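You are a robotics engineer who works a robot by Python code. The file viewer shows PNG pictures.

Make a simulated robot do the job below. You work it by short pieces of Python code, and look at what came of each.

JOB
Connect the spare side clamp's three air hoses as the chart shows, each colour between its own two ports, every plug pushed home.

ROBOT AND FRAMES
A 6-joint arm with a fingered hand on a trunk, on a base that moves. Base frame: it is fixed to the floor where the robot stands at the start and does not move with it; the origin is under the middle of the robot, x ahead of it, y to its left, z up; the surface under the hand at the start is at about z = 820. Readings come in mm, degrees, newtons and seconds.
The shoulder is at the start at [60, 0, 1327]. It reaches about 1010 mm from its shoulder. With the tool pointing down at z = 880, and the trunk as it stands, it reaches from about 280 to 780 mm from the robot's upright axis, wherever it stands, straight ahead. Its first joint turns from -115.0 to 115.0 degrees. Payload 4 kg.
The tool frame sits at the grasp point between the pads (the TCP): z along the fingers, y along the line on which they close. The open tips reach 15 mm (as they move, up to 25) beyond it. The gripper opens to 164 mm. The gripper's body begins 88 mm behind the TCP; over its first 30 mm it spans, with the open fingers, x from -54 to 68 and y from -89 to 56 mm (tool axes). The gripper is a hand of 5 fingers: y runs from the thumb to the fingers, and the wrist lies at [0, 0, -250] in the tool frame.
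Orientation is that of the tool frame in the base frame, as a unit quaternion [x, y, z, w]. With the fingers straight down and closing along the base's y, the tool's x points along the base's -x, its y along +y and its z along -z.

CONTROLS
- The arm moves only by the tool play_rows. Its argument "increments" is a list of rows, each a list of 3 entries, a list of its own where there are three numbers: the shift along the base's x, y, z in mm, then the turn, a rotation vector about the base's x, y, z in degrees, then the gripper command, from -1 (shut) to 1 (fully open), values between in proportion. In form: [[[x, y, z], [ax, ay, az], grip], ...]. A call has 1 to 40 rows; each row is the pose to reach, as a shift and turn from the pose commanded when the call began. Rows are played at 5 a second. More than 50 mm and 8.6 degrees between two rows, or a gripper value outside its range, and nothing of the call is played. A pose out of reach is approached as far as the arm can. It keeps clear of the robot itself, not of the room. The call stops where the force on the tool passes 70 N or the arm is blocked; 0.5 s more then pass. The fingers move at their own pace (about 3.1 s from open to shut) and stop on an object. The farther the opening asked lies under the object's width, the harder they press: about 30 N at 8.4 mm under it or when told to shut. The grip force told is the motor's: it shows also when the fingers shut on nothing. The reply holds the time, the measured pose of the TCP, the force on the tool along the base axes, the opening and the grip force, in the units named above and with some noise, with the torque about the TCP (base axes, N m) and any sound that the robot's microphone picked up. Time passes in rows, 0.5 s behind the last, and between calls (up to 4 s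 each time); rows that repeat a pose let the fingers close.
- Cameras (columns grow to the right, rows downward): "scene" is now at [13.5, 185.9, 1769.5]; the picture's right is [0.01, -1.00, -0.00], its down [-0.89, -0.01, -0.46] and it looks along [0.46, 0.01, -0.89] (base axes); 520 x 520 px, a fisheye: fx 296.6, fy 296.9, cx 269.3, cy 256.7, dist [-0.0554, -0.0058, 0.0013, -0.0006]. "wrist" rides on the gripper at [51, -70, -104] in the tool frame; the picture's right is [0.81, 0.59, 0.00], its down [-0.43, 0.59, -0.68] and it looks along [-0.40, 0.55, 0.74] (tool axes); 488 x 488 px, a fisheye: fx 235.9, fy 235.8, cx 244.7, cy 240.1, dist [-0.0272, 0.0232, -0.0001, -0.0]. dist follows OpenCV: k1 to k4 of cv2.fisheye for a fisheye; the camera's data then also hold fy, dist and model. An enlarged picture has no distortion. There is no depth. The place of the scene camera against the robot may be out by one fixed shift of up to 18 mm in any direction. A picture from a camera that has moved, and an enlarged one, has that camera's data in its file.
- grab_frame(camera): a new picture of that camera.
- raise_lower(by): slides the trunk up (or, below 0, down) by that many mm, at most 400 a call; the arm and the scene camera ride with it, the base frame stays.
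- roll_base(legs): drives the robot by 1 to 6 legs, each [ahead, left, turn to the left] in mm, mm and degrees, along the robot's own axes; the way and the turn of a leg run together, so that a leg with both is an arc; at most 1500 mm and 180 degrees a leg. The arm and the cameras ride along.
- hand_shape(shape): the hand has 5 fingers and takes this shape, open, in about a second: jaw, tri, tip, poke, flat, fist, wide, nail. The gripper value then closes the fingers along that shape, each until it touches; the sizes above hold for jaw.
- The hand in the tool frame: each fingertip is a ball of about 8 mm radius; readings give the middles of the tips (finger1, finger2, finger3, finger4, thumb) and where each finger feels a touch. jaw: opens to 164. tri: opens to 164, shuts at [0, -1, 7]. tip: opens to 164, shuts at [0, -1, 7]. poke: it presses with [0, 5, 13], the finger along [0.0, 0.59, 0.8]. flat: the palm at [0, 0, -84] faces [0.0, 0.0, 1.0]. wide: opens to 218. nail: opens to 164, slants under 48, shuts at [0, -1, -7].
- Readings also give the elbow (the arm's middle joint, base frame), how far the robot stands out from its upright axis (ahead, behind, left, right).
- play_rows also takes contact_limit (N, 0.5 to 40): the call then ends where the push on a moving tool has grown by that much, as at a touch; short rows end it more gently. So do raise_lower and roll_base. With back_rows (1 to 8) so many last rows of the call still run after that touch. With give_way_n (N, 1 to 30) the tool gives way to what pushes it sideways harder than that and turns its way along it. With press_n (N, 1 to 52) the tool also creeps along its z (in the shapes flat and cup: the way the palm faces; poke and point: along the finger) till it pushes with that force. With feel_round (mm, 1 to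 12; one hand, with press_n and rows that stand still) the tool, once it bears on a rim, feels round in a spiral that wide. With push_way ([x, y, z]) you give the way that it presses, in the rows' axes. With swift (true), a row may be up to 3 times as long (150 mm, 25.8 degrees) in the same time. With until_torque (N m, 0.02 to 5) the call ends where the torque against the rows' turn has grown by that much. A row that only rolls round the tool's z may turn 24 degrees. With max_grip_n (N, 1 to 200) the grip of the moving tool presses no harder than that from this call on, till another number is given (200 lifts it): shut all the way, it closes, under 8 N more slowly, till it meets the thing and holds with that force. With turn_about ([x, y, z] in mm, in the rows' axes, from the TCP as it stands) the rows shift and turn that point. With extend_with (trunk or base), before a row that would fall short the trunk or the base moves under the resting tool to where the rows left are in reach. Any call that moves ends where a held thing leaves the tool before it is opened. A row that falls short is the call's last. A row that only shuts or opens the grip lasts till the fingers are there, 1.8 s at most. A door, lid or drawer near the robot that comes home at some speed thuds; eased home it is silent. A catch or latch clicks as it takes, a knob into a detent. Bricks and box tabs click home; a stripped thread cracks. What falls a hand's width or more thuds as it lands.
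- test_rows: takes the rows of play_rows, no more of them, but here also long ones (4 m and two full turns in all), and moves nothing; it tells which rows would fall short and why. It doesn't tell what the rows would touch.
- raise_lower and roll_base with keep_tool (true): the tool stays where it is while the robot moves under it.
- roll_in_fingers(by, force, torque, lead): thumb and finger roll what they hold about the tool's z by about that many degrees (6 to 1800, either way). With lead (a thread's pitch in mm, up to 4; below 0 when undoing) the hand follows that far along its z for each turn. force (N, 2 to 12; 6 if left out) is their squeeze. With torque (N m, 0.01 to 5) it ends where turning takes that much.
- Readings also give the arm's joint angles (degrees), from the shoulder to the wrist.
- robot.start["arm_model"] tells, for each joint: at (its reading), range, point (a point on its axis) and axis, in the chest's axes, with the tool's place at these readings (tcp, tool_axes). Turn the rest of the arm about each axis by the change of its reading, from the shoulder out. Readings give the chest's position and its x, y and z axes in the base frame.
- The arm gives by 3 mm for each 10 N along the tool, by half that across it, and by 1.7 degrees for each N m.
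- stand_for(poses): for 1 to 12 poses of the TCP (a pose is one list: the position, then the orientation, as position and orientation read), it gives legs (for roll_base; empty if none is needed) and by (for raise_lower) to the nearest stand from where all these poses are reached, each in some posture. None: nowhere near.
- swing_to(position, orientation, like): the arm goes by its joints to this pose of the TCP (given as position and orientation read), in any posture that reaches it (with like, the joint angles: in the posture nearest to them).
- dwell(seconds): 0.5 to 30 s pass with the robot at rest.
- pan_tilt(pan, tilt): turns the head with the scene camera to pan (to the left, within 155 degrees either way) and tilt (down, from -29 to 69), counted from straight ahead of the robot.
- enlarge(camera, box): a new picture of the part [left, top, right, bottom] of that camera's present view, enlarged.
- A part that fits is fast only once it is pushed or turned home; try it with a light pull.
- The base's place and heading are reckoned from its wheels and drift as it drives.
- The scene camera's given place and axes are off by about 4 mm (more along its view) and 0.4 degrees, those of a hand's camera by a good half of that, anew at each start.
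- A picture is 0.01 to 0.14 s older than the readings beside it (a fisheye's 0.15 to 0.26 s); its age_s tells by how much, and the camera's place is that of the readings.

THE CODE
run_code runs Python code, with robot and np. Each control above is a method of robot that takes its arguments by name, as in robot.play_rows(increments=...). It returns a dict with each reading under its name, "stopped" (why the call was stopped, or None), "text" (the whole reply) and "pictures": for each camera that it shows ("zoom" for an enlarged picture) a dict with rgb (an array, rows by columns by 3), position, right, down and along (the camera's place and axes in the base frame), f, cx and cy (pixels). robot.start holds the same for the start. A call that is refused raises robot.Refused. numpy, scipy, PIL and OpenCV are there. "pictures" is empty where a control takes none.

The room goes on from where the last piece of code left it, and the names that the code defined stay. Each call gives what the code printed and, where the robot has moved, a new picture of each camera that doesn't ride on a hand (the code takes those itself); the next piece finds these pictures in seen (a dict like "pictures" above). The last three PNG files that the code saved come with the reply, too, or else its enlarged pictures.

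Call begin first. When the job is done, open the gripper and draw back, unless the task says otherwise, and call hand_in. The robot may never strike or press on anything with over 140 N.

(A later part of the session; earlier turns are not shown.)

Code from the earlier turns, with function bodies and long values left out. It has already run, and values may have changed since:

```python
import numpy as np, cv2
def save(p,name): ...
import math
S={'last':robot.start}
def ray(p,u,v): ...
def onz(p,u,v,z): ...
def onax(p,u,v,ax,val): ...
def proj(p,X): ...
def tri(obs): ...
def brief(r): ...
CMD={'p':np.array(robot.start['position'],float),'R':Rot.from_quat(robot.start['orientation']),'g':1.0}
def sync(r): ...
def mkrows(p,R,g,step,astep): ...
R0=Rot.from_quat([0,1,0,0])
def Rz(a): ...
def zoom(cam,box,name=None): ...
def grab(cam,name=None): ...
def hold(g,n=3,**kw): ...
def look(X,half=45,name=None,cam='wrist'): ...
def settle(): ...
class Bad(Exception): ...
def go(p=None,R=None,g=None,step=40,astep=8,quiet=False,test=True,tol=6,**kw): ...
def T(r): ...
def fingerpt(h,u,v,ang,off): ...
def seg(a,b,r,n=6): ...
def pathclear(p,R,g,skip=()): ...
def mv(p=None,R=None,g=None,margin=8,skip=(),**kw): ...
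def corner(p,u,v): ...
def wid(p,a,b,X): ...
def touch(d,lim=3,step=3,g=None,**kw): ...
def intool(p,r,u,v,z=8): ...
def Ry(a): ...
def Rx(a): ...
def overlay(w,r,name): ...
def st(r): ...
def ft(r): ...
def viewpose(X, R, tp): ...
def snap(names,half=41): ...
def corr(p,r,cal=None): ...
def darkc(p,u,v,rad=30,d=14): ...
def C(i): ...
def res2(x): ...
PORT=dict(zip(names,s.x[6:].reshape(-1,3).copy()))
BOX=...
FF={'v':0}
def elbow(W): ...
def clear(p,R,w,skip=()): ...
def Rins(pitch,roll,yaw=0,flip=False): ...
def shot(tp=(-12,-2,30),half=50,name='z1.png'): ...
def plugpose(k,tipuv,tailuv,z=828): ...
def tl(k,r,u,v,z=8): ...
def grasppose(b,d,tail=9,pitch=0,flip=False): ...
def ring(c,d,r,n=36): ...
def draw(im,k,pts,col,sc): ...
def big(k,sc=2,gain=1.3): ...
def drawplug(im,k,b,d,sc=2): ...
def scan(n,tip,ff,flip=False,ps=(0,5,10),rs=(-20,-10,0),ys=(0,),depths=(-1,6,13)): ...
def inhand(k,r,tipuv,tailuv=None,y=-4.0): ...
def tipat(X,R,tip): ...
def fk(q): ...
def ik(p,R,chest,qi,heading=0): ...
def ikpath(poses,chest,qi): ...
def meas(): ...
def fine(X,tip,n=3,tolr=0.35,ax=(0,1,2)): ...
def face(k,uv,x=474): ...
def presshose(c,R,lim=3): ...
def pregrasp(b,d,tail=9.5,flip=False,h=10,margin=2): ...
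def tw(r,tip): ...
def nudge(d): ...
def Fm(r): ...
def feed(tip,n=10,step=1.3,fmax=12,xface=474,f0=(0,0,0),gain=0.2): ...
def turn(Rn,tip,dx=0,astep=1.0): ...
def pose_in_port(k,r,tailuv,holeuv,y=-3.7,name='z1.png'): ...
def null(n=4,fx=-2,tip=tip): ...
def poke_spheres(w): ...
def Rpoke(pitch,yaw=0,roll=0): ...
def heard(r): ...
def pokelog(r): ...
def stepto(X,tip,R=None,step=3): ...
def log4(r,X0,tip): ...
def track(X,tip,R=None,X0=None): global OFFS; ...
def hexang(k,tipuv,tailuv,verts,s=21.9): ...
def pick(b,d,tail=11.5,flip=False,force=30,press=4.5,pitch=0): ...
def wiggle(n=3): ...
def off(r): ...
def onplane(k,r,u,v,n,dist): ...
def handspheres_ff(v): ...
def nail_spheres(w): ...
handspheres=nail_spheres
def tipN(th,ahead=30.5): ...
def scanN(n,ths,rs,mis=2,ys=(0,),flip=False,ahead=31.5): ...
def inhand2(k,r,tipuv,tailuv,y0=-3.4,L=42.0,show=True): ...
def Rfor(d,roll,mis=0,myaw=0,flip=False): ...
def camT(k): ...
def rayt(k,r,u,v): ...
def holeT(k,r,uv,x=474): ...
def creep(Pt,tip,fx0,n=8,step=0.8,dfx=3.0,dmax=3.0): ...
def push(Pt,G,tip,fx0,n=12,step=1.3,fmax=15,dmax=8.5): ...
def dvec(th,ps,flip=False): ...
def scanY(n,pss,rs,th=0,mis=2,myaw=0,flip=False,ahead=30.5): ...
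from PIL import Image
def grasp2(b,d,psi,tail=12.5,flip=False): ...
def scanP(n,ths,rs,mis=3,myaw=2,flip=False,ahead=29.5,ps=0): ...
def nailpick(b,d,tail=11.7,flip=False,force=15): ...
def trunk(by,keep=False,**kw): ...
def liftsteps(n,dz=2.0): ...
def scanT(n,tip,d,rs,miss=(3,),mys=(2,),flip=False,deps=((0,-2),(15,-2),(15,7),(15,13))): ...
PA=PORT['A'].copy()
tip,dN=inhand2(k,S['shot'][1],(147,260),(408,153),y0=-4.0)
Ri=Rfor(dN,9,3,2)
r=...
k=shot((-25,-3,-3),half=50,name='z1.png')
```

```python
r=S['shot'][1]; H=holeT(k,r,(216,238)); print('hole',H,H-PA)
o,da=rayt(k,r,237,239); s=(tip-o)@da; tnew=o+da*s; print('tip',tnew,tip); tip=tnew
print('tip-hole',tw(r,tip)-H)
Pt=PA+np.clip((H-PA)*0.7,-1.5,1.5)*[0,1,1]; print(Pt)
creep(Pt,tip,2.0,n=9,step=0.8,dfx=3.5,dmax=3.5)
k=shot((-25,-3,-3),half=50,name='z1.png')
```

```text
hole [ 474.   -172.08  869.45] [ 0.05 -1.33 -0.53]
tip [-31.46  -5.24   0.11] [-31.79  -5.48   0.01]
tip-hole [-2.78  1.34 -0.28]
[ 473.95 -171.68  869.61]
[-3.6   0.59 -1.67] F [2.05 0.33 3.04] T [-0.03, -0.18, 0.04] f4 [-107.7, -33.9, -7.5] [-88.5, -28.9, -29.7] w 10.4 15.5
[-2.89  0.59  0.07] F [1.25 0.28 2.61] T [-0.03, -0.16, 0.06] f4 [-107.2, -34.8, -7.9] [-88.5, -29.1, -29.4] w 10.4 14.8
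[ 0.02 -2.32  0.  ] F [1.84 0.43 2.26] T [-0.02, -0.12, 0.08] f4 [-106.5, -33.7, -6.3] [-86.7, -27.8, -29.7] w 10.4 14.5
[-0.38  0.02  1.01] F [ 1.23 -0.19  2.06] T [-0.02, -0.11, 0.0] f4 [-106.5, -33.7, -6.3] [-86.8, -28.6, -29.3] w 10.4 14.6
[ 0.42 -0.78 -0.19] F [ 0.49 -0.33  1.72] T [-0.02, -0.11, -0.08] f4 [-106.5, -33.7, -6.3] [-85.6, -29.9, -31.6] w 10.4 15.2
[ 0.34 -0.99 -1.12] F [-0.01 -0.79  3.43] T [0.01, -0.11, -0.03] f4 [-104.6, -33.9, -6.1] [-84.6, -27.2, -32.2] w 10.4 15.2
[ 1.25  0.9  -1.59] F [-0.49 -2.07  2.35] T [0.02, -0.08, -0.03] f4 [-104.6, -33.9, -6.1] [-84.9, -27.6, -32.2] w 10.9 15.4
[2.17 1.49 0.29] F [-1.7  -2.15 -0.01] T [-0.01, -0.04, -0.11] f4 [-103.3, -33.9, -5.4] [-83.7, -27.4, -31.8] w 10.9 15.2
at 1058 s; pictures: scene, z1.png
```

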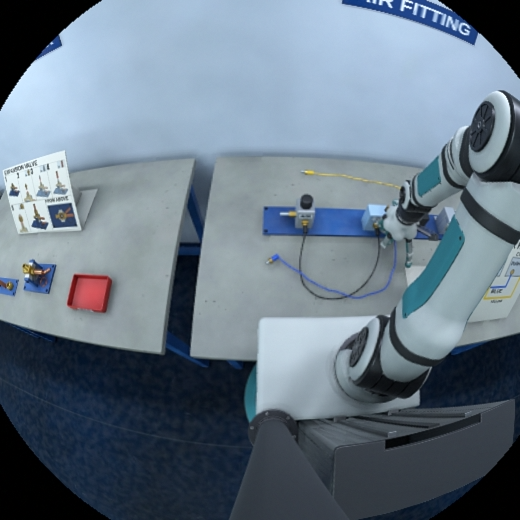

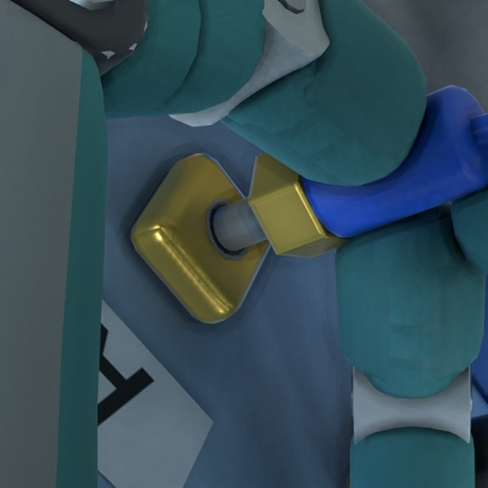

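```python
G=tip-31.5*dN; print(G)
r=hold(-1,2,max_grip_n=22); FF['v']=22
r=push(Pt,G,tip,1.5,n=10,step=1.3,fmax=15,dmax=8.5)
k=shot((-25,-3,-3),half=50,name='z1.png')
```

```text
[-0.21 -3.79 -3.61]
depth 3.2 G [ 0.42 -1.24] F [-1.62 -2.74  1.05] T [-0.01, -0.09, -0.05] w 11.0 22.2 touch [8.0, 3.6, -5.5] [-8.4, 3.7, -0.8] [-0.9, -8.2, -4.4] []
depth 4.7 G [-1.18  0.06] F [-2.55 -2.02  0.57] T [-0.01, -0.1, -0.02] w 11.0 21.8 touch [8.0, 3.9, -6.3] [-8.3, 3.3, -1.4] [-0.8, -9.2, -4.9] []
depth 5.7 G [-0.89  0.85] F [-1.74 -2.12 -0.78] T [0.01, -0.05, -0.06] w 11.0 21.7 touch [7.9, 3.8, -5.3] [-8.1, 2.9, -0.2] [-0.6, -8.5, -4.8] []
depth 6.6 G [-1.79 -0.25] F [-3.32 -3.85  1.15] T [-0.01, -0.1, -0.1] w 11.0 22.8 touch [8.3, 4.4, -6.4] [-8.4, 3.5, -1.2] [-1.0, -8.8, -5.5] []
depth 7.2 G [-0.09 -0.45] F [-4.96 -5.28  0.77] T [0.01, -0.09, -0.16] w 10.9 21.8 touch [7.6, 3.5, -6.1] [-7.9, 3.3, -0.8] [-0.9, -8.6, -5.4] []
depth 7.0 G [-0.99  0.25] F [-6.94 -4.    1.71] T [0.0, -0.13, -0.11] w 11.1 21.7 touch [7.8, 4.3, -6.6] [-7.5, 3.1, -1.2] [-1.5, -9.2, -5.3] []
depth 7.3 G [-0.68 -0.14] F [-8.24 -5.38  2.78] T [0.04, -0.17, -0.1] w 11.1 22.5 touch [8.8, 3.1, -5.5] [-8.0, 3.0, -0.7] [-1.0, -9.1, -4.3] []
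depth 7.1 G [-0.21 -0.96] F [-10.9   -8.68   1.8 ] T [0.05, -0.2, -0.06] w 11.1 21.6 touch [7.1, 3.1, -6.0] [-7.7, 1.8, -1.4] [-2.2, -10.0, -4.3] []
depth 7.4 G [-0.11 -0.96] F [-12.83  -7.93   1.49] T [0.13, -0.26, -0.04] w 10.7 22.3 touch [9.3, 3.5, -6.2] [-7.2, 2.1, -0.5] [-2.8, -9.8, -3.6] []
depth 7.6 G [-0.1  -0.75] F [-14.14  -7.81  -0.57] T [0.03, -0.26, 0.06] w 10.8 21.7 touch [9.4, 2.8, -6.5] [-6.8, 2.1, -1.4] [-1.8, -9.4, -3.9] []
at 1067 s; pictures: scene, z1.png
```

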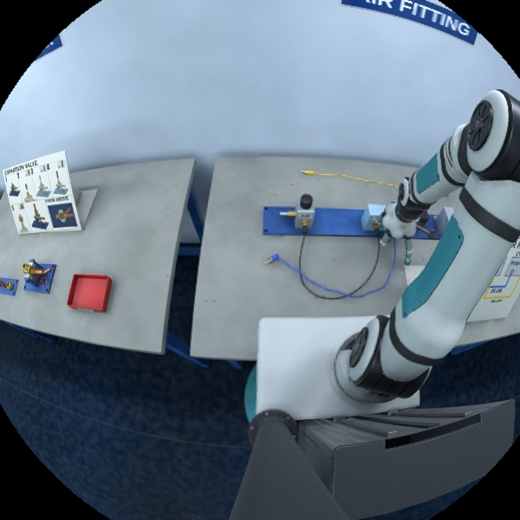

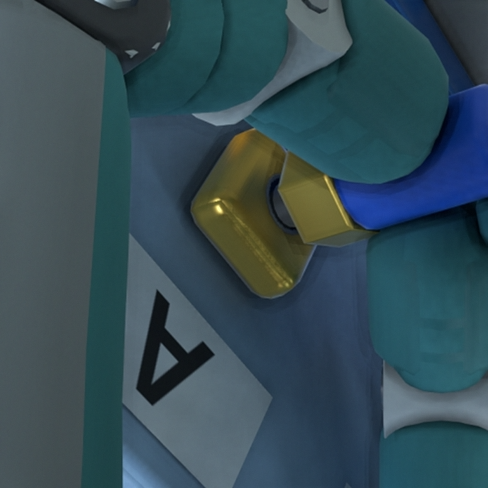

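```python
r=hold(-1,2,max_grip_n=28); FF['v']=28
r=push(Pt+[0,-0.7,0],G,tip,1.5,n=8,step=1.3,fmax=25,dmax=15)
k=shot((-25,-3,-3),half=50,name='z1.png'); st(S['last'])
```

```text
depth 11.0 G [1.31 0.85] F [-16.25  -6.15   0.34] T [-0.08, -0.33, 0.06] w 10.4 28.1 touch [6.1, 4.8, -7.3] [-3.7, 4.2, -2.8] [-1.5, -9.0, -4.5] []
depth 10.5 G [0.2  0.35] F [-17.43  -7.14   2.99] T [0.0, -0.54, 0.24] w 10.2 27.9 touch [6.4, 5.6, -6.6] [-3.2, 5.2, -3.4] [-1.7, -9.1, -4.2] []
depth 11.1 G [0.7  0.95] F [-19.24  -7.04   4.16] T [0.06, -0.65, 0.35] w 10.2 27.9 touch [5.1, 6.3, -5.4] [-2.2, 5.7, -4.2] [-2.5, -9.1, -4.1] []
depth 11.3 G [ 0.8  -0.35] F [-22.25  -6.47   6.67] T [0.16, -0.83, 0.55] w 10.2 28.1 touch [5.0, 6.1, -6.7] [-0.9, 6.7, -3.3] [-2.4, -8.8, -3.5] []
depth 11.8 G [ 0.69 -0.26] F [-24.94  -7.03   5.96] T [0.11, -0.89, 0.71] w 10.2 28.1 touch [5.4, 6.2, -6.6] [-38.2, 44.3, -37.3] [-2.2, -9.2, -4.1] []
time: 1071.5 | position: [454.5, -168.5, 865.2] | orientation: [-0.056, 0.991, -0.076, 0.092] | force: [-25.2, -7.3, 5.8] | mean force: [-25.08, -7.47, 5.72] | torque: [0.1, -0.87, 0.69] | gripper_width: 10.2 | finger_force: 28.4 | shape: nail | fingertips: [[89.6, -29.4, 4.8], [6.7, 9.5, -7.5], [-4.0, 9.2, -8.7], [-94.4, -31.1, 2.1], [0.0, -13.8, -7.4]] | touch: [-, [5.0, 5.5, -6.2], [-39.2, 44.0, -37.0], [-73.8, -24.8, -30.1], [-1.9, -9.3, -4.0]] |
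at 1072 s; pictures: scene, z1.png
```

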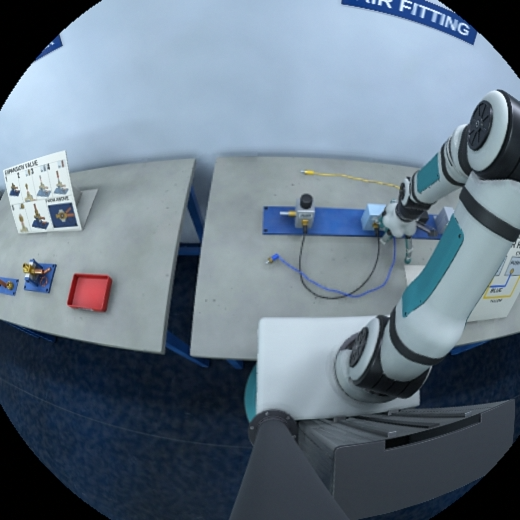

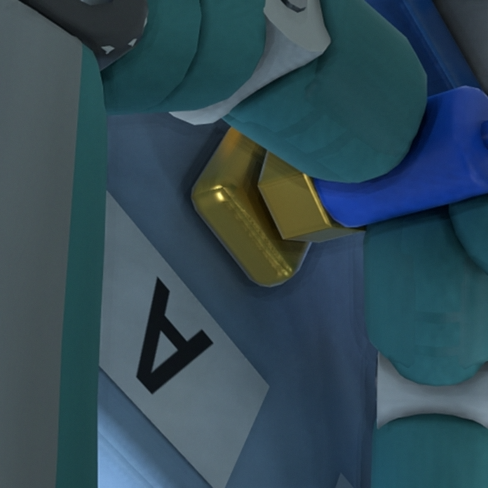

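```python
def rotG(dR,G,adv=(0,0,0)):
    R=dR*CMD['R']; p=CMD['p']+CMD['R'].apply(G)-R.apply(G)+np.array(adv,float)
    row=[list(map(float,p-CMD['p'])),list(map(float,np.degrees(dR.as_rotvec()))),float(CMD['g'])]
    r=robot.play_rows(increments=[row]*3); S['last']=r
    if r['stopped']: print(r['text']); sync(r); raise Bad('stop')
    CMD['p']=p; CMD['R']=R; return r
def plog(r,Pt,G,tip):
    tc=r.get('touch') or [None]*5
    print('depth %.1f'%(tw(r,tip)[0]-Pt[0]),'G',(tw(r,G)-Pt)[1:],'F',Fm(r),'T',r['torque'],'w',r['gripper_width'],'touch',tc[1],tc[2],tc[4],heard(r))
Rn=Ry(-6)*CMD['R']; t,R=T(S['last']); print(clear(t+R.apply(G)-Rn.apply(G),Rn,12,('portA',))[:5])
for i in range(3):
    r=rotG(Rz(0.5)*Ry(-2),G); plog(r,Pt,G,tip)
    if heard(r): break
k=shot((-25,-3,-3),half=50,name='z1.png')
```

```text
[(-4.1, 'valve', 'f4'), (1.7, 'portP', 'f3'), (3.2, 'plugP', 'f3'), (5.2, 'm2', 'f4'), (8.0, 'cbase', 'f1')]
depth 13.1 G [-0.31 -1.17] F [-21.97  -7.79   5.19] T [0.2, -0.62, 0.57] w 10.2 touch [5.0, 5.2, -5.6] [-1.1, 7.2, -4.9] [-2.6, -9.3, -4.2] ['heard: snap']
at 1073 s; pictures: scene, z1.png
```

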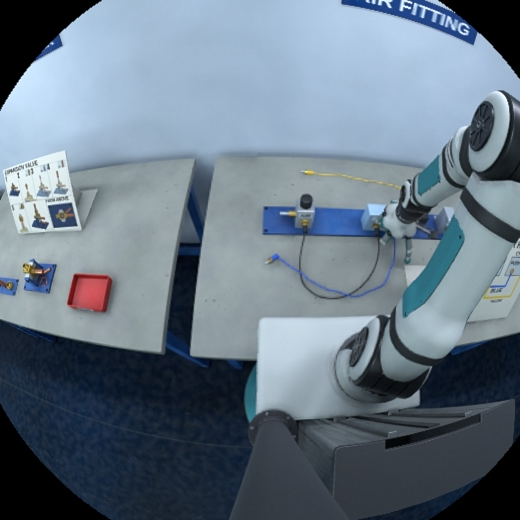

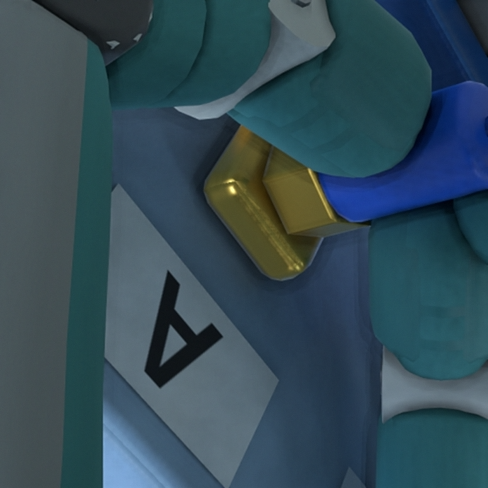

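```python
def pulltest(Pt,tip,fmax=7,n=9):
    null(n=4,fx=0)
    for i in range(n):
        r=nudge([-1.2,0,0]); print('pull',(tw(r,tip)-Pt),Fm(r),r['gripper_width'],heard(r))
        if Fm(r)[0]>fmax: break
pulltest(Pt,tip,fmax=8)
k=shot((-25,-3,-3),half=50,name='z1.png')
null(n=1,fx=3)
r=hold(-0.75,7); FF['v']=0; st(r)
k=shot((-20,-3,-3),half=60,name='z2.png')
```

```text
null [455.9, -169.2, 864.4] [-14.51  -2.94   2.02] [-0.01, -0.48, 0.56] 10.2
null [455.9, -169.4, 865.7] [-8.08 -0.11 -3.64] [-0.19, -0.3, 0.54] 10.2
null [455.7, -169.5, 865.7] [-2.61  0.95 -0.43] [-0.13, -0.2, 0.47] 10.3
null [455.6, -169.4, 865.7] [-0.56 -0.17 -1.5 ] [-0.1, -0.15, 0.41] 10.3
pull [12.55  1.13  3.07] [ 2.55 -1.28 -1.13] 10.3 []
pull [12.56 -1.07  2.2 ] [ 5.35  1.58 -1.42] 10.3 []
pull [12.35 -1.13  2.47] [ 7.91  0.79 -2.15] 10.2 []
pull [12.04 -1.39  2.78] [10.34  1.25 -2.91] 10.1 []
null [455.9, -170.5, 865.1] [ 6.67  0.6  -2.82] [-0.09, 0.03, 0.21] 10.2
time: 1083.2 | position: [454.4, -170.6, 866.5] | orientation: [-0.058, 0.99, -0.078, 0.104] | force: [-3.5, -2.2, 1.6] | mean force: [-1.9, -2.14, 1.37] | torque: [0.11, -0.06, 0.24] | gripper_width: 19.9 | finger_force: 0.1 | shape: nail | fingertips: [[89.6, -29.4, 4.8], [10.1, 14.1, -8.5], [-7.0, 14.9, -7.0], [-94.7, -30.5, 1.8], [-0.3, -18.4, -7.7]] | touch: [-, -, [-27.7, 40.0, -14.0], [-76.2, -24.9, -27.6], -] |
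at 1084 s; pictures: scene, z1.png, z2.png
```

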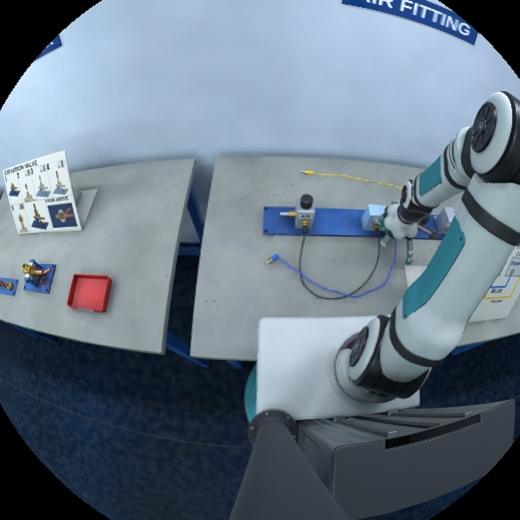

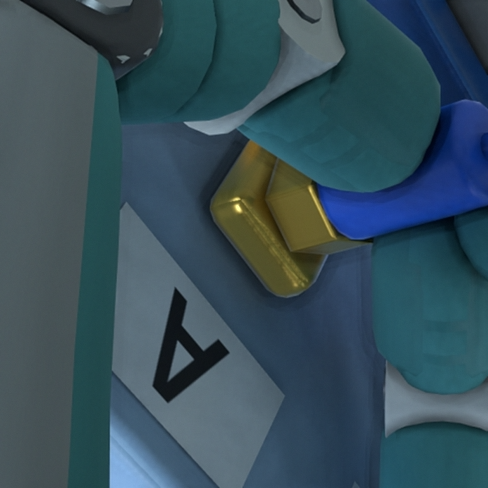

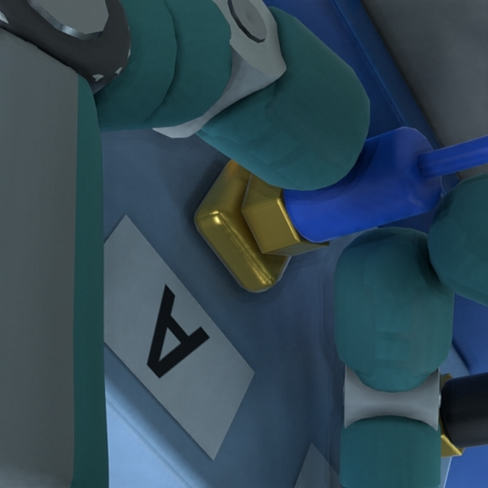

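```python
def liftout(dx=-1.0,dy=0.5,n=5,dz=6):
    for i in range(n):
        r=nudge([dx if i<2 else 0,dy,dz]); print(r['position'],Fm(r),r.get('touch'))
        if np.linalg.norm(Fm(r))>10: raise Bad('force')
liftout()
BOX['plugA']=[444,474,-179,-163,861,878]
r=mv(CMD['p']+[5,10,60],step=12,margin=-2); r=mv(CMD['p']+[0,40,60],step=15)
z=look(np.array([465,-150,869.]),half=70,name='z1.png')
z=look(np.array([400,100,830.]),half=80,name='z2.png',cam='scene')
```

```text
[450.8, -170.0, 872.0] [-0.19 -1.6   0.45] [None, None, [-44.0, 48.7, -38.6], [-77.2, -26.0, -22.2], None]
[450.2, -168.7, 877.5] [-0.05  0.44  0.23] None
[451.5, -169.5, 882.4] [-0.35  0.18  0.12] None
[451.5, -169.5, 888.8] [ 0.01 -0.11  0.12] None
[452.2, -167.4, 895.1] [-0.29  0.26  0.09] None
clr (8.8, 'valve', 'f3', np.float64(0.14)) t 1090.2 pos [456.7, -157.4, 955.4] q [-0.05, 0.99, -0.078, 0.102] F [-0.1, 0.2, 0.9] T [0.02, 0.0, -0.01] w 21.0 ff 0.0 stopped: None
clr (38.7, 'chart', 'cam', np.float64(0.33)) t 1092.0 pos [455.7, -116.8, 1017.4] q [-0.05, 0.99, -0.078, 0.102] F [-0.1, -0.1, 0.6] T [-0.01, -0.01, -0.01] w 21.0 ff 0.1 stopped: None
at 1092 s; pictures: scene, z1.png, z2.png
```

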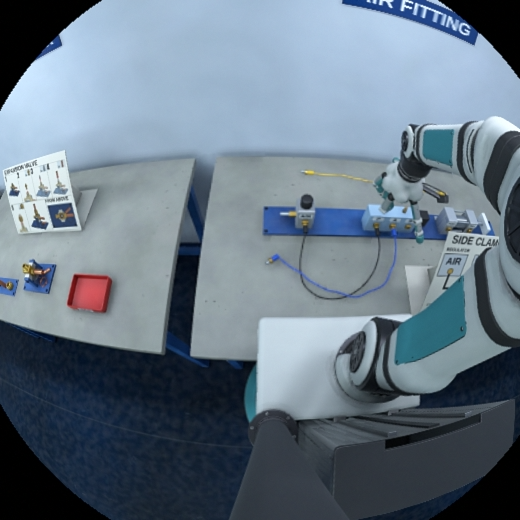

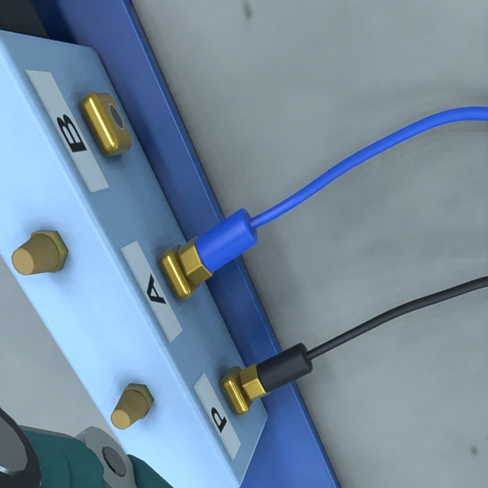

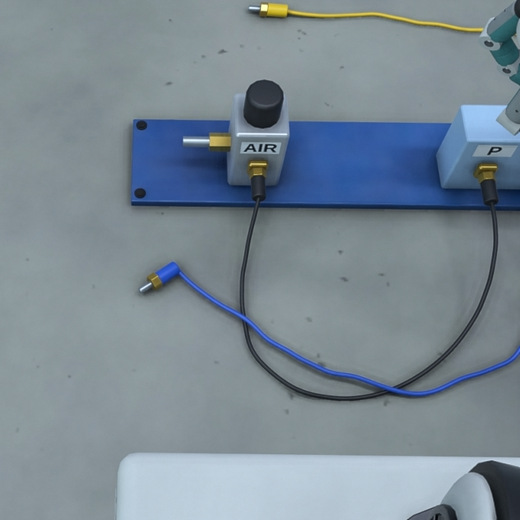

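```python
scanT('PUSH',np.array([31,-3.4,-6.5]),dvec(1,0,True),(5,10,15,20),miss=(3,),mys=(0,3),flip=True)
scanT('PUSH',np.array([31,-3.4,-6.5]),dvec(1,0,True),(10,15),miss=(7,10),mys=(2,),flip=True)
r=mv([430,20,1030],R0,g=-0.62,step=25,astep=5)
r=mv([385,175,960],Rz(-45)*R0,step=25,astep=6); print(r['joint angles'])
k=shot((0,0,130),half=90,name='z1.png')
```

```text
PUSH mis 3 my 0 roll 5  -1 cap1,   7 rodF/f2 |  -5 cap1,   7 rodF/f2 |  -5 cap1,  -2 rodF/f2 |  -5 cap1,  -8 rodF/f2
PUSH mis 3 my 0 roll 10   2 cap1,   8 rodF/f2 |  -4 cap1,   8 rodF/f2 |  -4 cap1,  -1 rodF/f2 |  -2 cap1,  -6 rodF/f2
PUSH mis 3 my 0 roll 15   5 cap1,   9 rodF/f2 |  -5 cap1,   9 rodF/f2 |  -5 cap1,   1 rodF/f2 |  -3 cap1,  -4 rodF/f2
PUSH mis 3 my 0 roll 20   6 cap1,  10 rodF/f2 |  -7 cap1,   7 cbase/f4 |  -7 cap1,   2 rodF/f2 |  -3 cap1,  -3 rodF/f2
PUSH mis 3 my 3 roll 5   1 cap1,   5 rodF/f2 |  -3 cap1,   5 rodF/f2 |  -3 cap1,  -4 rodF/f2 |  -3 cap1, -10 rodF/f2
PUSH mis 3 my 3 roll 10   4 cap1,   6 rodF/f2 |  -1 cap1,   6 rodF/f2 |  -1 cap1,  -3 rodF/f2 |   0 cap1,  -7 rodF/f2
PUSH mis 3 my 3 roll 15   7 cap1,   7 rodF/f2 |  -2 cap1,   7 rodF/f2 |  -2 cap1,  -1 rodF/f2 |  -1 cap1,  -6 rodF/f2
PUSH mis 3 my 3 roll 20  10 cap1,   9 rodF/f2 |  -4 cap1,   7 cbase/f4 |  -4 cap1,   1 rodF/f2 |  -2 cap1,  -4 rodF/f2
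PUSH mis 7 my 2 roll 10   4 cap1,   9 rodF/f2 |  -2 cap1,   3 cbase/f4 |  -2 cap1,   0 rodF/f2 |  -1 cap1,  -5 rodF/f2
PUSH mis 7 my 2 roll 15   7 cap1,  10 cbase/f4 |  -3 cap1,   1 cbase/f4 |  -3 cap1,   1 cbase/f4 |  -1 cap1,  -3 rodF/f2
PUSH mis 10 my 2 roll 10   4 cap1,   6 cbase/f4 |  -2 cap1,  -3 cbase/f4 |  -2 cap1,  -3 cbase/f4 |  -1 cap1,  -4 rodF/f2
PUSH mis 10 my 2 roll 15   7 cap1,   3 cbase/f4 |  -3 cap1,  -5 cbase/f4 |  -3 cap1,  -5 cbase/f4 |  -1 cap1,  -5 cbase/f4
clr (55.9, 'chart', 'cam', np.float64(0.06)) t 1093.7 pos [429.1, 19.0, 1028.4] q [-0.003, 1.0, 0.0, -0.001] F [0.2, 0.3, -0.6] T [0.03, -0.02, 0.02] w 31.2 ff 0.0 stopped: None
clr (53.7, 'knob0', 'f4', np.float64(0.95)) t 1095.7 pos [384.4, 173.3, 959.6] q [0.378, 0.926, -0.003, -0.002] F [-0.3, 0.1, -0.2] T [-0.01, -0.01, 0.01] w 31.2 ff 0.2 stopped: None
[-27.8, 3.0, 0.0, 132.9, 0.0, 44.3, -17.8]
at 1096 s; pictures: scene, z1.png
```

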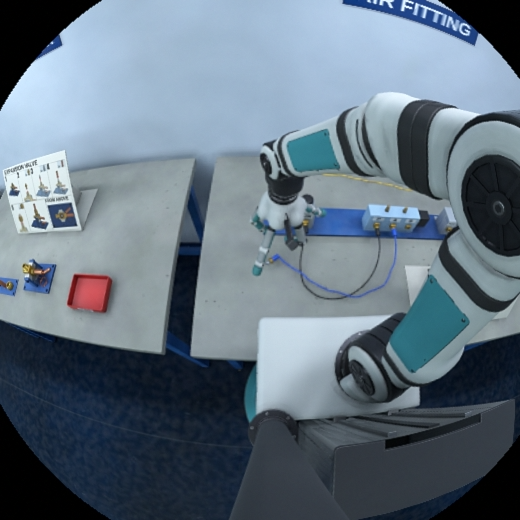

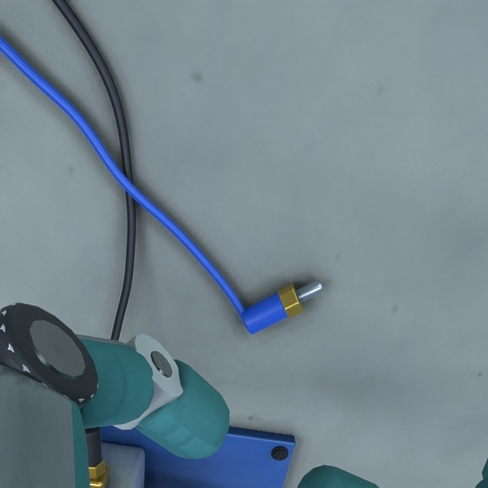

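```python
b,d=plugpose(k,(322,285),(245,320))
pg,Rg=grasp2(b,d,0,tail=11.7,flip=True); print(pg)
for h in (22,0): print(clear(pg+[0,0,h],Rg,31,('table',))[:3])
sp,names=handspheres(31); X=Rg.apply(sp[:,:3])+pg; print(X[[i for i,n in enumerate(names) if n=='f4']][::3].round(0))
print(ikpath([(pg+[0,0,h],Rg) for h in (80,0)],r['chest position'],r['joint angles']))
r=hold(-0.62,2,max_grip_n=5)
r=mv([pg[0],pg[1],900],Rg,step=20,margin=4); r=mv([pg[0],pg[1],848],Rg,step=12,skip=('table',),margin=2); print(r['joint angles'],r.get('touch'))
k=shot((8,-3,20),half=55)
```

```text
tip [368.31 207.63 828.  ] tail [392.55 172.81 828.  ] len 42.4 dir 124.8
[388.33 184.12 819.5 ]
[(18.2, 'plugAIR', 'f4'), (32.6, 'plate', 'f3'), (46.1, 'rod', 'f3')]
[(19.5, 'plate', 'f3'), (20.5, 'plugAIR', 'f4'), (46.2, 'rod', 'f3')]
[[402. 138. 904.]
 [406. 126. 893.]
 [409. 115. 881.]
 [413. 104. 870.]
 [415.  97. 861.]
 [418.  88. 849.]
 [419.  82. 842.]
 [422.  74. 832.]]
[(array([-29.,  12.,   0., 133.,   0.,  35.,  -6.]), 14, np.float64(0.0)), (array([-29.,  25.,   0., 133.,   0.,  23.,  -6.]), 14, np.float64(0.0))]
clr (35.3, 'plugAIR', 'f4', np.float64(1.0)) t 1097.9 pos [387.5, 185.3, 896.7] q [0.459, 0.888, -0.002, -0.002] F [0.2, 0.8, 0.5] T [0.01, 0.03, 0.01] w 31.2 ff 0.1 stopped: None
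clr (18.2, 'plugAIR', 'f4', np.float64(0.83)) t 1099.4 pos [386.5, 184.4, 845.0] q [0.459, 0.888, -0.002, -0.001] F [0.3, -1.0, 0.1] T [-0.04, -0.01, -0.04] w 31.2 ff 0.1 stopped: None
[-29.0, 20.4, 0.0, 133.2, 0.3, 26.5, -6.5] None
at 1100 s; pictures: scene, z1.png
```

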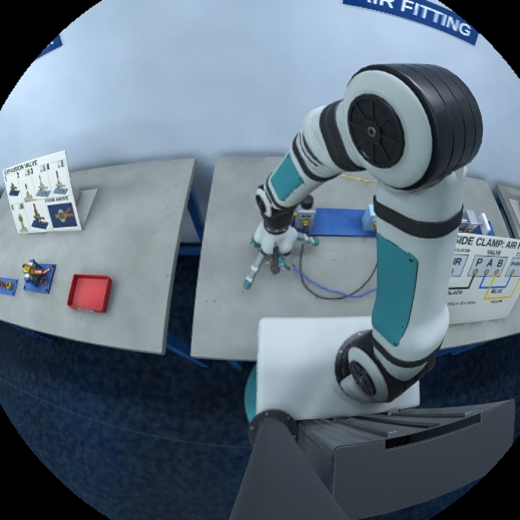

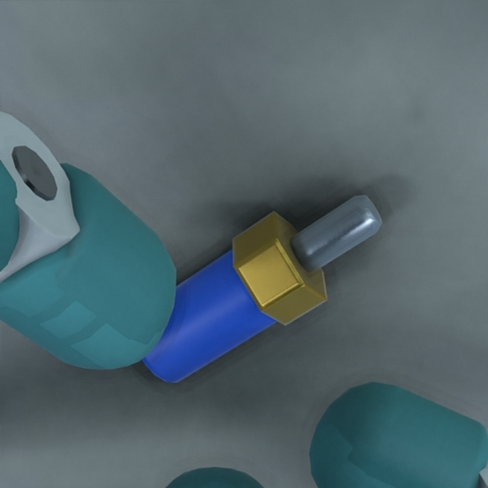

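```python
b_,d=plugpose(k,(372,209),(152,348))
a=onz(k,372,209,828); b=a-42.3*d
k=nailpick(b,d,tail=11.5,flip=True)
```

```text
tip [368.21 207.39 828.  ] tail [393.42 173.88 828.  ] len 41.9 dir 127.0
xy err [1.83 1.68] [0.5, -0.9, -0.3]
xy err [-0.97 -0.82] [-0.14 -0.62 -0.03]
xy err [0.33 0.28] [-0.16 -0.09  0.18]
t 1105.4 pos [389.7, 184.8, 820.0] q [0.445, 0.896, 0.0, 0.001] F [-0.2, -0.6, 1.2] T [-0.01, 0.0, -0.02] w 31.3 ff 0.0 stopped: stopped in row 12: the force on the tool changed by as much as was asked; the commanded pose now lies on the row's line, as far along as the tool got
on table [390.0, 184.7, 819.7] [389.13 184.58 819.5 ]
time: 1108.4 | position: [389.2, 183.3, 821.4] | orientation: [0.445, 0.895, -0.005, 0.003] | force: [0.9, -0.7, 6.0] | mean force: [-0.01, -0.2, 3.9] | torque: [-0.19, 0.1, 0.01] | gripper_width: 11.4 | finger_force: 5.0 | shape: nail | fingertips: [[107.1, -35.0, -4.9], [6.7, 11.1, -7.0], [-8.2, 12.0, -7.1], [-104.4, -34.1, -3.9], [0.5, -14.0, -7.1]] | touch: [[107.0, -34.6, 1.5], [6.2, 4.1, -7.5], [-7.2, 6.0, -7.2], [-104.5, -33.6, 3.8], [0.1, -8.0, -7.1]] | 
time: 1111.4 | position: [389.5, 185.4, 844.0] | orientation: [0.445, 0.895, -0.002, 0.002] | force: [-0.5, -0.3, -0.1] | mean force: [-0.1, -0.04, -0.37] | torque: [-0.02, 0.01, -0.01] | gripper_width: 11.1 | finger_force: 14.9 | shape: nail | fingertips: [[95.4, -30.3, 2.6], [7.4, 11.6, -7.7], [-6.8, 10.9, -8.6], [-94.2, -30.6, 3.8], [0.4, -12.6, -8.2]] | touch: [-, [5.1, 6.5, -7.3], [-5.8, 5.3, -6.7], -, [0.6, -7.8, -7.6]] |
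at 1111 s; pictures: scene, z1.png
```

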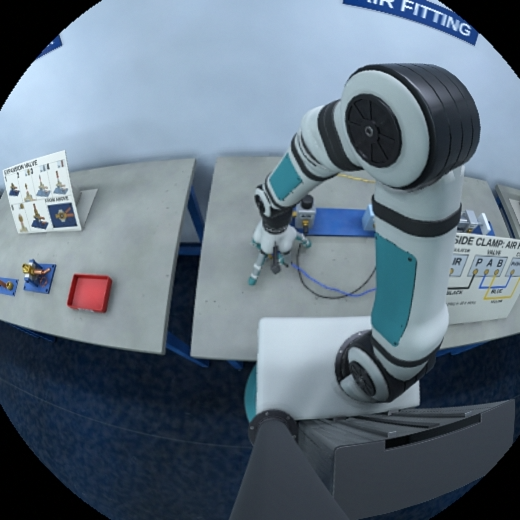

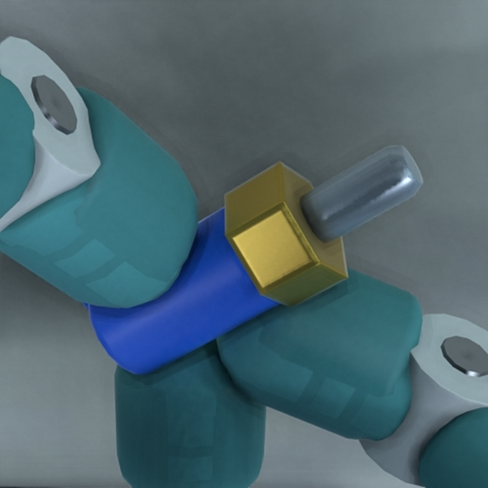

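```python
tip,dN=inhand2(k,S['shot'][1],(411,166),(108,335),L=42.3)
r=go(CMD['p']+[0,0,60],step=10); print(r.get('touch'))
r=mv([400,140,1020],step=18)
r=mv([430,30,1080],Rz(-120)*R0,step=18,astep=6)
r=trunk(110)
r=mv([450,-150,1200],Rz(-180)*R0,step=18,astep=6); print(r['joint angles'])
z=look(np.array([420,-200,900.]),half=80,name='z1.png',cam='scene')
p=grab('wrist'); Image.fromarray(p['rgb']).resize((732,732)).save('z2.png')
```

```text
tip [30.74  3.6   3.19] tail [ -8.29  -5.29 -10.48] nosedown 18.9 yaw(+y) 12.1
t 1113.0 pos [389.1, 183.0, 904.5] q [0.444, 0.896, -0.001, 0.002] F [0.8, -0.1, -0.1] T [-0.02, 0.0, -0.01] w 11.1 ff 15.5 stopped: None
[None, [5.1, 5.5, -6.9], [-5.7, 7.1, -7.0], None, [0.2, -8.1, -6.6]]
clr (30.3, 'plugAIR', 'f4', np.float64(0.07)) t 1114.9 pos [400.8, 142.8, 1017.0] q [0.444, 0.896, -0.001, 0.002] F [-0.4, -0.1, -0.1] T [-0.01, -0.02, -0.01] w 11.0 ff 14.8 stopped: None
clr (100.9, 'knob0', 'f4', np.float64(0.04)) t 1117.6 pos [431.3, 31.5, 1080.1] q [0.864, 0.503, 0.0, -0.001] F [0.0, 0.1, 0.0] T [-0.02, -0.04, -0.01] w 11.0 ff 15.2 stopped: None
trunk [431.4, 30.6, 1188.4] 11.0 [-4.6, -7.3, 0.0, 124.4, -0.1, 62.9, 34.2] [1.4, 1.3, 1232.9] None []
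clr (128.4, 'chart', 'f4', np.float64(1.0)) t 1122.9 pos [447.6, -149.8, 1200.1] q [1.0, 0.003, 0.0, -0.001] F [0.8, -0.6, -1.0] T [0.03, -0.03, 0.0] w 11.0 ff 14.7 stopped: None
[21.5, -1.0, 0.0, 116.1, 0.1, 64.9, 68.1]
at 1123 s; pictures: scene, z1.png, z2.png
```

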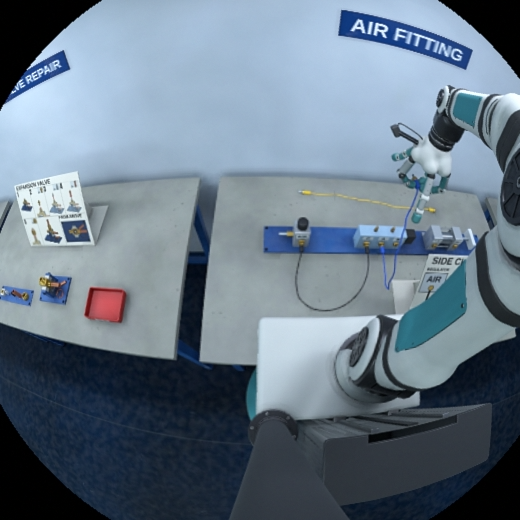

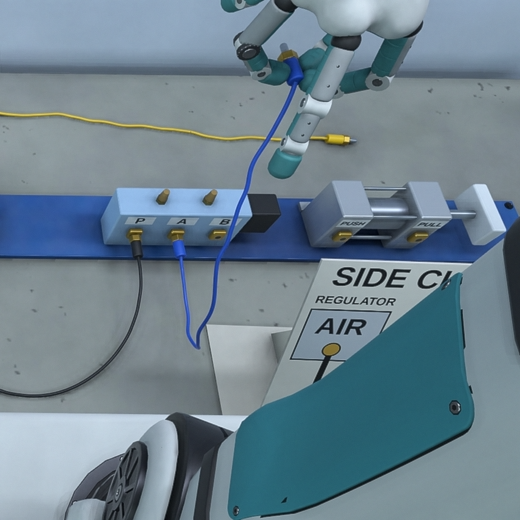

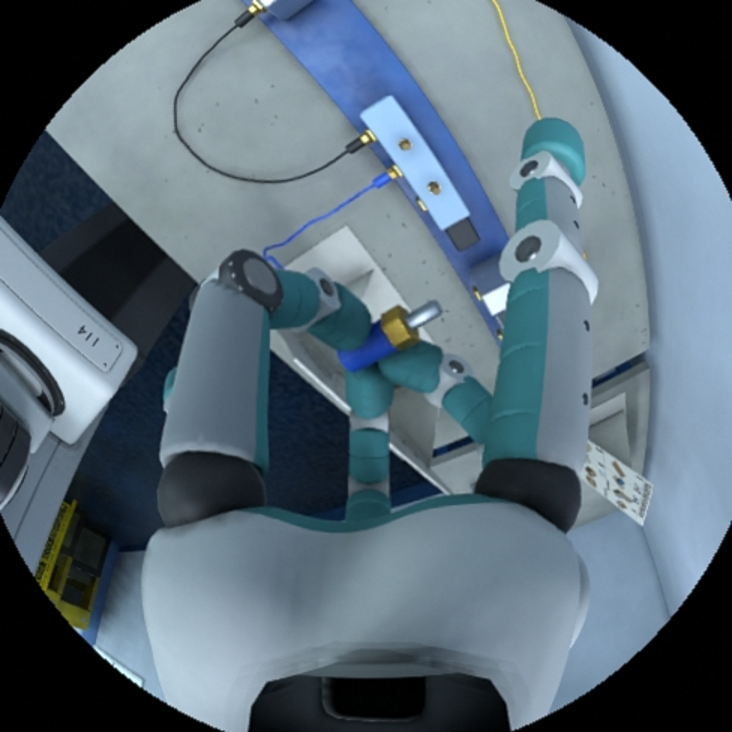

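```python
def inhandY(k,r,tipuv,tailuv,y0=-3.2):
    o,da=rayt(k,r,*tipuv); _,db=rayt(k,r,*tailuv)
    a=o+da*(y0-o[1])/da[1]; b=o+db*(y0-o[1])/db[1]; L=np.linalg.norm(a-b); d=(a-b)/L
    print('tip',a,'tail',b,'L %.1f nosedown %.1f'%(L,math.degrees(math.asin(d[2])))); return a,d
r=mv([465,-300,1160],step=15)
r=trunk(-100)
k=shot((12,-3,-7),half=50,name='z1.png'); st(S['last'])
z=look(np.array([420,-250,900.]),half=80,name='z2.png',cam='scene')
```

```text
clr (71.0, 'chart', 'f4', np.float64(1.0)) t 1126.4 pos [464.7, -300.2, 1161.3] q [1.0, 0.003, 0.0, -0.001] F [0.0, -0.5, 0.2] T [-0.01, 0.02, 0.01] w 11.0 ff 14.8 stopped: None
trunk [464.0, -301.6, 1061.9] 11.0 [36.8, 14.5, 0.0, 103.0, 0.1, 62.4, 52.7] [0.9, 0.5, 1134.3] None []
time: 1128.9 | position: [463.8, -301.5, 1061.4] | orientation: [1.0, 0.003, 0.0, -0.001] | force: [-0.1, 0.3, -0.1] | mean force: [0.15, -0.03, -0.32] | torque: [0.01, 0.02, -0.02] | gripper_width: 11.0 | finger_force: 15.3 | shape: nail | fingertips: [[94.5, -29.4, 3.2], [7.4, 11.6, -7.7], [-6.8, 10.9, -8.6], [-94.2, -30.6, 3.8], [0.4, -12.6, -8.2]] | touch: [-, [4.7, 6.0, -6.2], [-5.3, 7.2, -6.8], -, [-0.4, -8.8, -7.2]] |
at 1129 s; pictures: scene, z1.png, z2.png
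```

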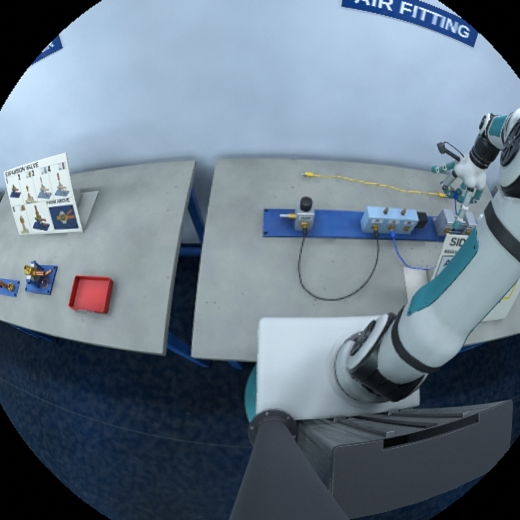

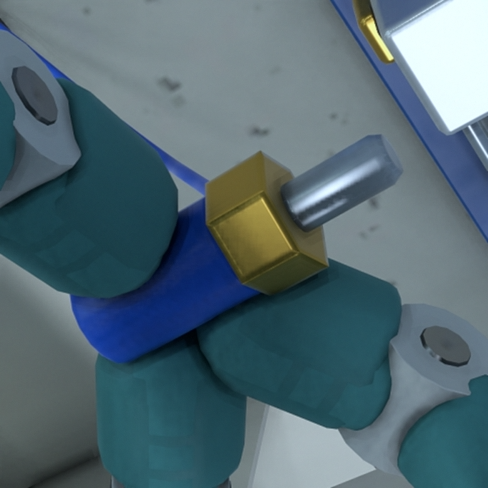

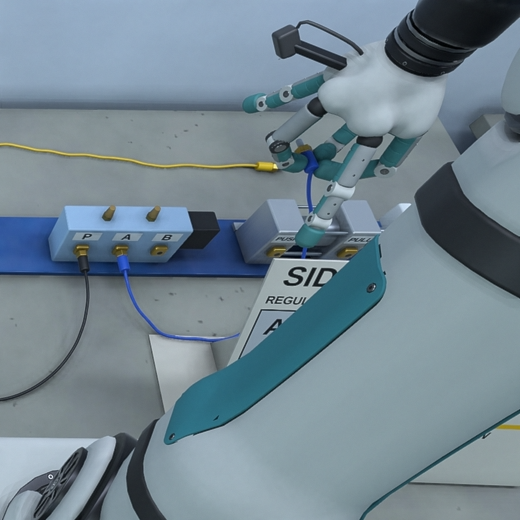

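```python
rs=S['shot'][1]
tip,dN=inhandY(k,rs,(393,155),(108,315)); tipx,dx_=inhandY(k,rs,(393,155),(297,205))
print(k['f'], 'dist for 6mm nipple at 51 px', k['f']*6/51, 'dist', np.linalg.norm(tip-rayt(k,rs,393,155)[0]))
PU=PORT['PUSH'].copy(); Ri=Rfor(dN,14,3,2,True); print(Ri.as_matrix().round(2))
for dd,h in ((7,150),(7,85),(5,60),(3,40),(0,25),(-3,15),(-3.5,0)):
    print(dd,h,clear(PU+[dd,0,h]-Ri.apply(tip),Ri,12,('portPUSH',))[:3])
print(ikpath([(PU+[0,0,h]-Ri.apply(tip),Ri) for h in (150,60,0)],rs['chest position'],rs['joint angles']))
```

```text
tip [32.89 -3.2  -6.61] tail [-7.   -3.2  -7.57] L 39.9 nosedown 1.4
tip [32.89 -3.2  -6.61] tail [20.55 -3.2  -6.21] L 12.3 nosedown -1.9
1092.7 dist for 6mm nipple at 51 px 128.5529411764706 dist 125.60174578701603
[[ 1.    0.02  0.08]
 [ 0.04 -0.97 -0.24]
 [ 0.08  0.24 -0.97]]
7 150 [(54.3, 'chart', 'f4'), (86.1, 'cap1', 'f1'), (100.9, 'rodB', 'f1')]
7 85 [(21.4, 'cap1', 'f1'), (47.5, 'rodB', 'f1'), (51.6, 'rodF', 'f2')]
5 60 [(-1.5, 'cap1', 'f1'), (33.5, 'rodF', 'f2'), (36.3, 'rodB', 'f1')]
3 40 [(-2.9, 'cap1', 'f1'), (21.0, 'rodF', 'f2'), (32.1, 'barrel', 'f2')]
0 25 [(-2.9, 'cap1', 'f1'), (17.3, 'rodF', 'f2'), (25.1, 'barrel', 'f2')]
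-3 15 [(-2.9, 'cap1', 'f1'), (16.2, 'rodF', 'f2'), (23.5, 'cbase', 'f4')]
-3.5 0 [(-2.9, 'cap1', 'f1'), (8.5, 'cbase', 'f4'), (10.6, 'rodF', 'f2')]
[(array([ 43.,  18.,   0., 108., -10.,  41.,  52.]), 36, np.float64(0.0)), (array([ 43.,  26.,   0., 111., -13.,  30.,  56.]), 36, np.float64(0.0)), (array([ 43.,  33.,   0., 111., -17.,  24.,  60.]), 36, np.float64(0.0))]
at 1129 s; pictures: none, as the robot has not moved
```

```python
dN=dvec(0.5,0,True); Ri=Rfor(dN,14,3,2,True)
r=mv(PU+[5,10,150]-Ri.apply(tip),Ri,step=15,astep=3)
r=mv(PU+[0,9,75]-Ri.apply(tip),Ri,step=12,margin=3)
OFFS=np.zeros(3)
for dd,dy,h in ((-3,8,50),(-5,8,28),(-5,7,12),(-5,3,2),(-4,0,0),(-3.5,0,0)):
    r=track(PU+[dd,dy,h],tip,Ri,PU); print('   ',r.get('touch'))
k=shot((30,-3,-7),half=45,name='z1.png'); st(S['last'])
```

```text
clr (46.7, 'chart', 'f4', np.float64(0.08)) t 1130.7 pos [447.8, -386.1, 1010.9] q [0.992, 0.017, 0.031, 0.121] F [-0.5, -0.4, -0.6] T [-0.03, 0.01, -0.02] w 11.0 ff 15.2 stopped: None
clr (14.9, 'cap1', 'f1', np.float64(1.0)) t 1132.5 pos [440.6, -386.8, 936.9] q [0.992, 0.018, 0.029, 0.123] F [0.0, 0.7, 0.0] T [0.01, 0.01, 0.0] w 11.0 ff 15.1 stopped: None
[-2.71  9.71 48.77] F [ 0.57 -0.19 -0.08] T [0.02, 0.0, 0.0] f4 [-94.2, -30.6, 3.8] None w 11.0 14.7
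    [None, [4.7, 7.3, -6.7], [-5.2, 7.4, -6.0], None, [0.7, -7.4, -6.8]]
[-5.51  8.79 28.08] F [-0.24  0.16 -0.22] T [0.0, -0.01, -0.02] f4 [-91.8, -30.2, 3.7] None w 11.0 14.6
    [None, [5.0, 7.2, -5.9], [-4.7, 7.4, -5.8], None, [-0.4, -8.3, -7.1]]
[-5.61  6.51 10.17] F [-0.04  0.19 -0.06] T [0.02, 0.0, -0.02] f4 [-91.8, -30.2, 3.7] None w 11.0 14.9
    [None, [5.4, 6.7, -6.3], [-4.3, 6.2, -6.1], None, [0.1, -8.0, -7.0]]
[-4.91  2.71  3.17] F [0.12 0.06 0.15] T [0.01, -0.01, 0.01] f4 [-91.8, -30.2, 3.7] None w 11.0 15.8
    [None, [5.3, 7.4, -5.5], [-5.4, 6.3, -6.5], None, [0.1, -8.0, -7.1]]
[-3.94  1.    0.52] F [0.25 0.51 0.19] T [0.02, -0.01, 0.03] f4 [-91.8, -30.2, 3.7] None w 11.0 14.3
    [[82.7, -18.9, -13.4], [4.8, 7.5, -6.2], [-5.8, 7.0, -6.2], None, [0.1, -8.0, -7.1]]
[-3.65  1.13  0.83] F [-0.16  0.66  0.  ] T [-0.02, -0.01, 0.06] f4 [-91.8, -30.2, 3.7] None w 11.0 15.2
    [[83.2, -18.7, -12.2], [5.0, 7.7, -5.3], [-5.3, 7.3, -5.9], None, [0.3, -7.7, -6.8]]
time: 1142.4 | position: [437.7, -396.7, 862.7] | orientation: [0.992, 0.02, 0.03, 0.122] | force: [1.2, 0.6, 0.1] | mean force: [-0.17, 0.94, -0.07] | torque: [0.0, 0.02, 0.1] | gripper_width: 11.0 | finger_force: 15.1 | shape: nail | fingertips: [[94.5, -30.9, 3.0], [7.4, 11.6, -7.7], [-6.8, 10.9, -8.6], [-91.8, -30.2, 3.7], [0.4, -12.6, -8.2]] | touch: [[82.0, -19.4, -13.0], [5.1, 6.9, -6.7], [-4.9, 7.0, -6.1], -, [-0.1, -8.1, -5.6]] |
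at 1142 s; pictures: scene, z1.png
```

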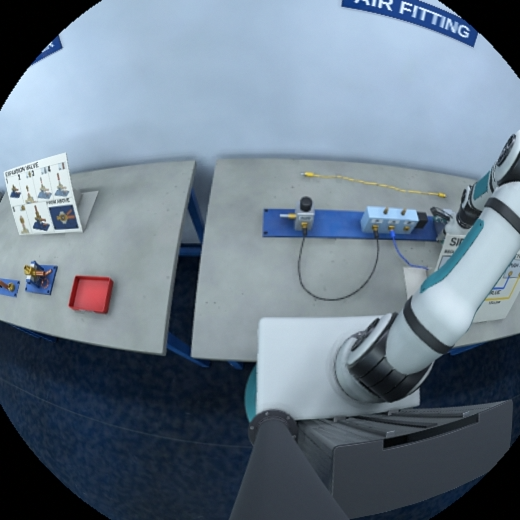

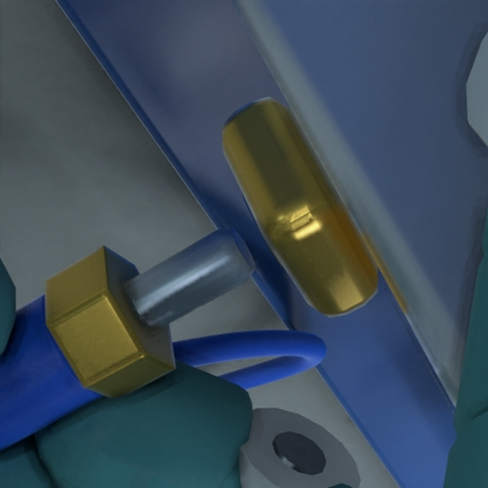

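```python
import cv2
def boxover(k,c,name='z1.png',extra=()):
    im=np.ascontiguousarray(k['rgb']).copy()
    pts=[c+[dx,dy,dz] for dx in (0,10) for dy in (-10,10) for dz in (-10,10)]
    for i,a in enumerate(pts):
        for b_ in pts[i+1:]:
            if (np.abs(a-b_)>1).sum()==1:
                cv2.line(im,tuple(int(round(v)) for v in proj(k,a)),tuple(int(round(v)) for v in proj(k,b_)),(255,0,0),1)
    for X in [c]+list(extra): cv2.circle(im,tuple(int(round(v)) for v in proj(k,X)),3,(0,255,0),1)
    Image.fromarray(im).resize((976,976)).save(name)
boxover(k,PU,extra=[tw(S['shot'][1],tip)])
```

```text
at 1142 s; pictures: z1.png
```

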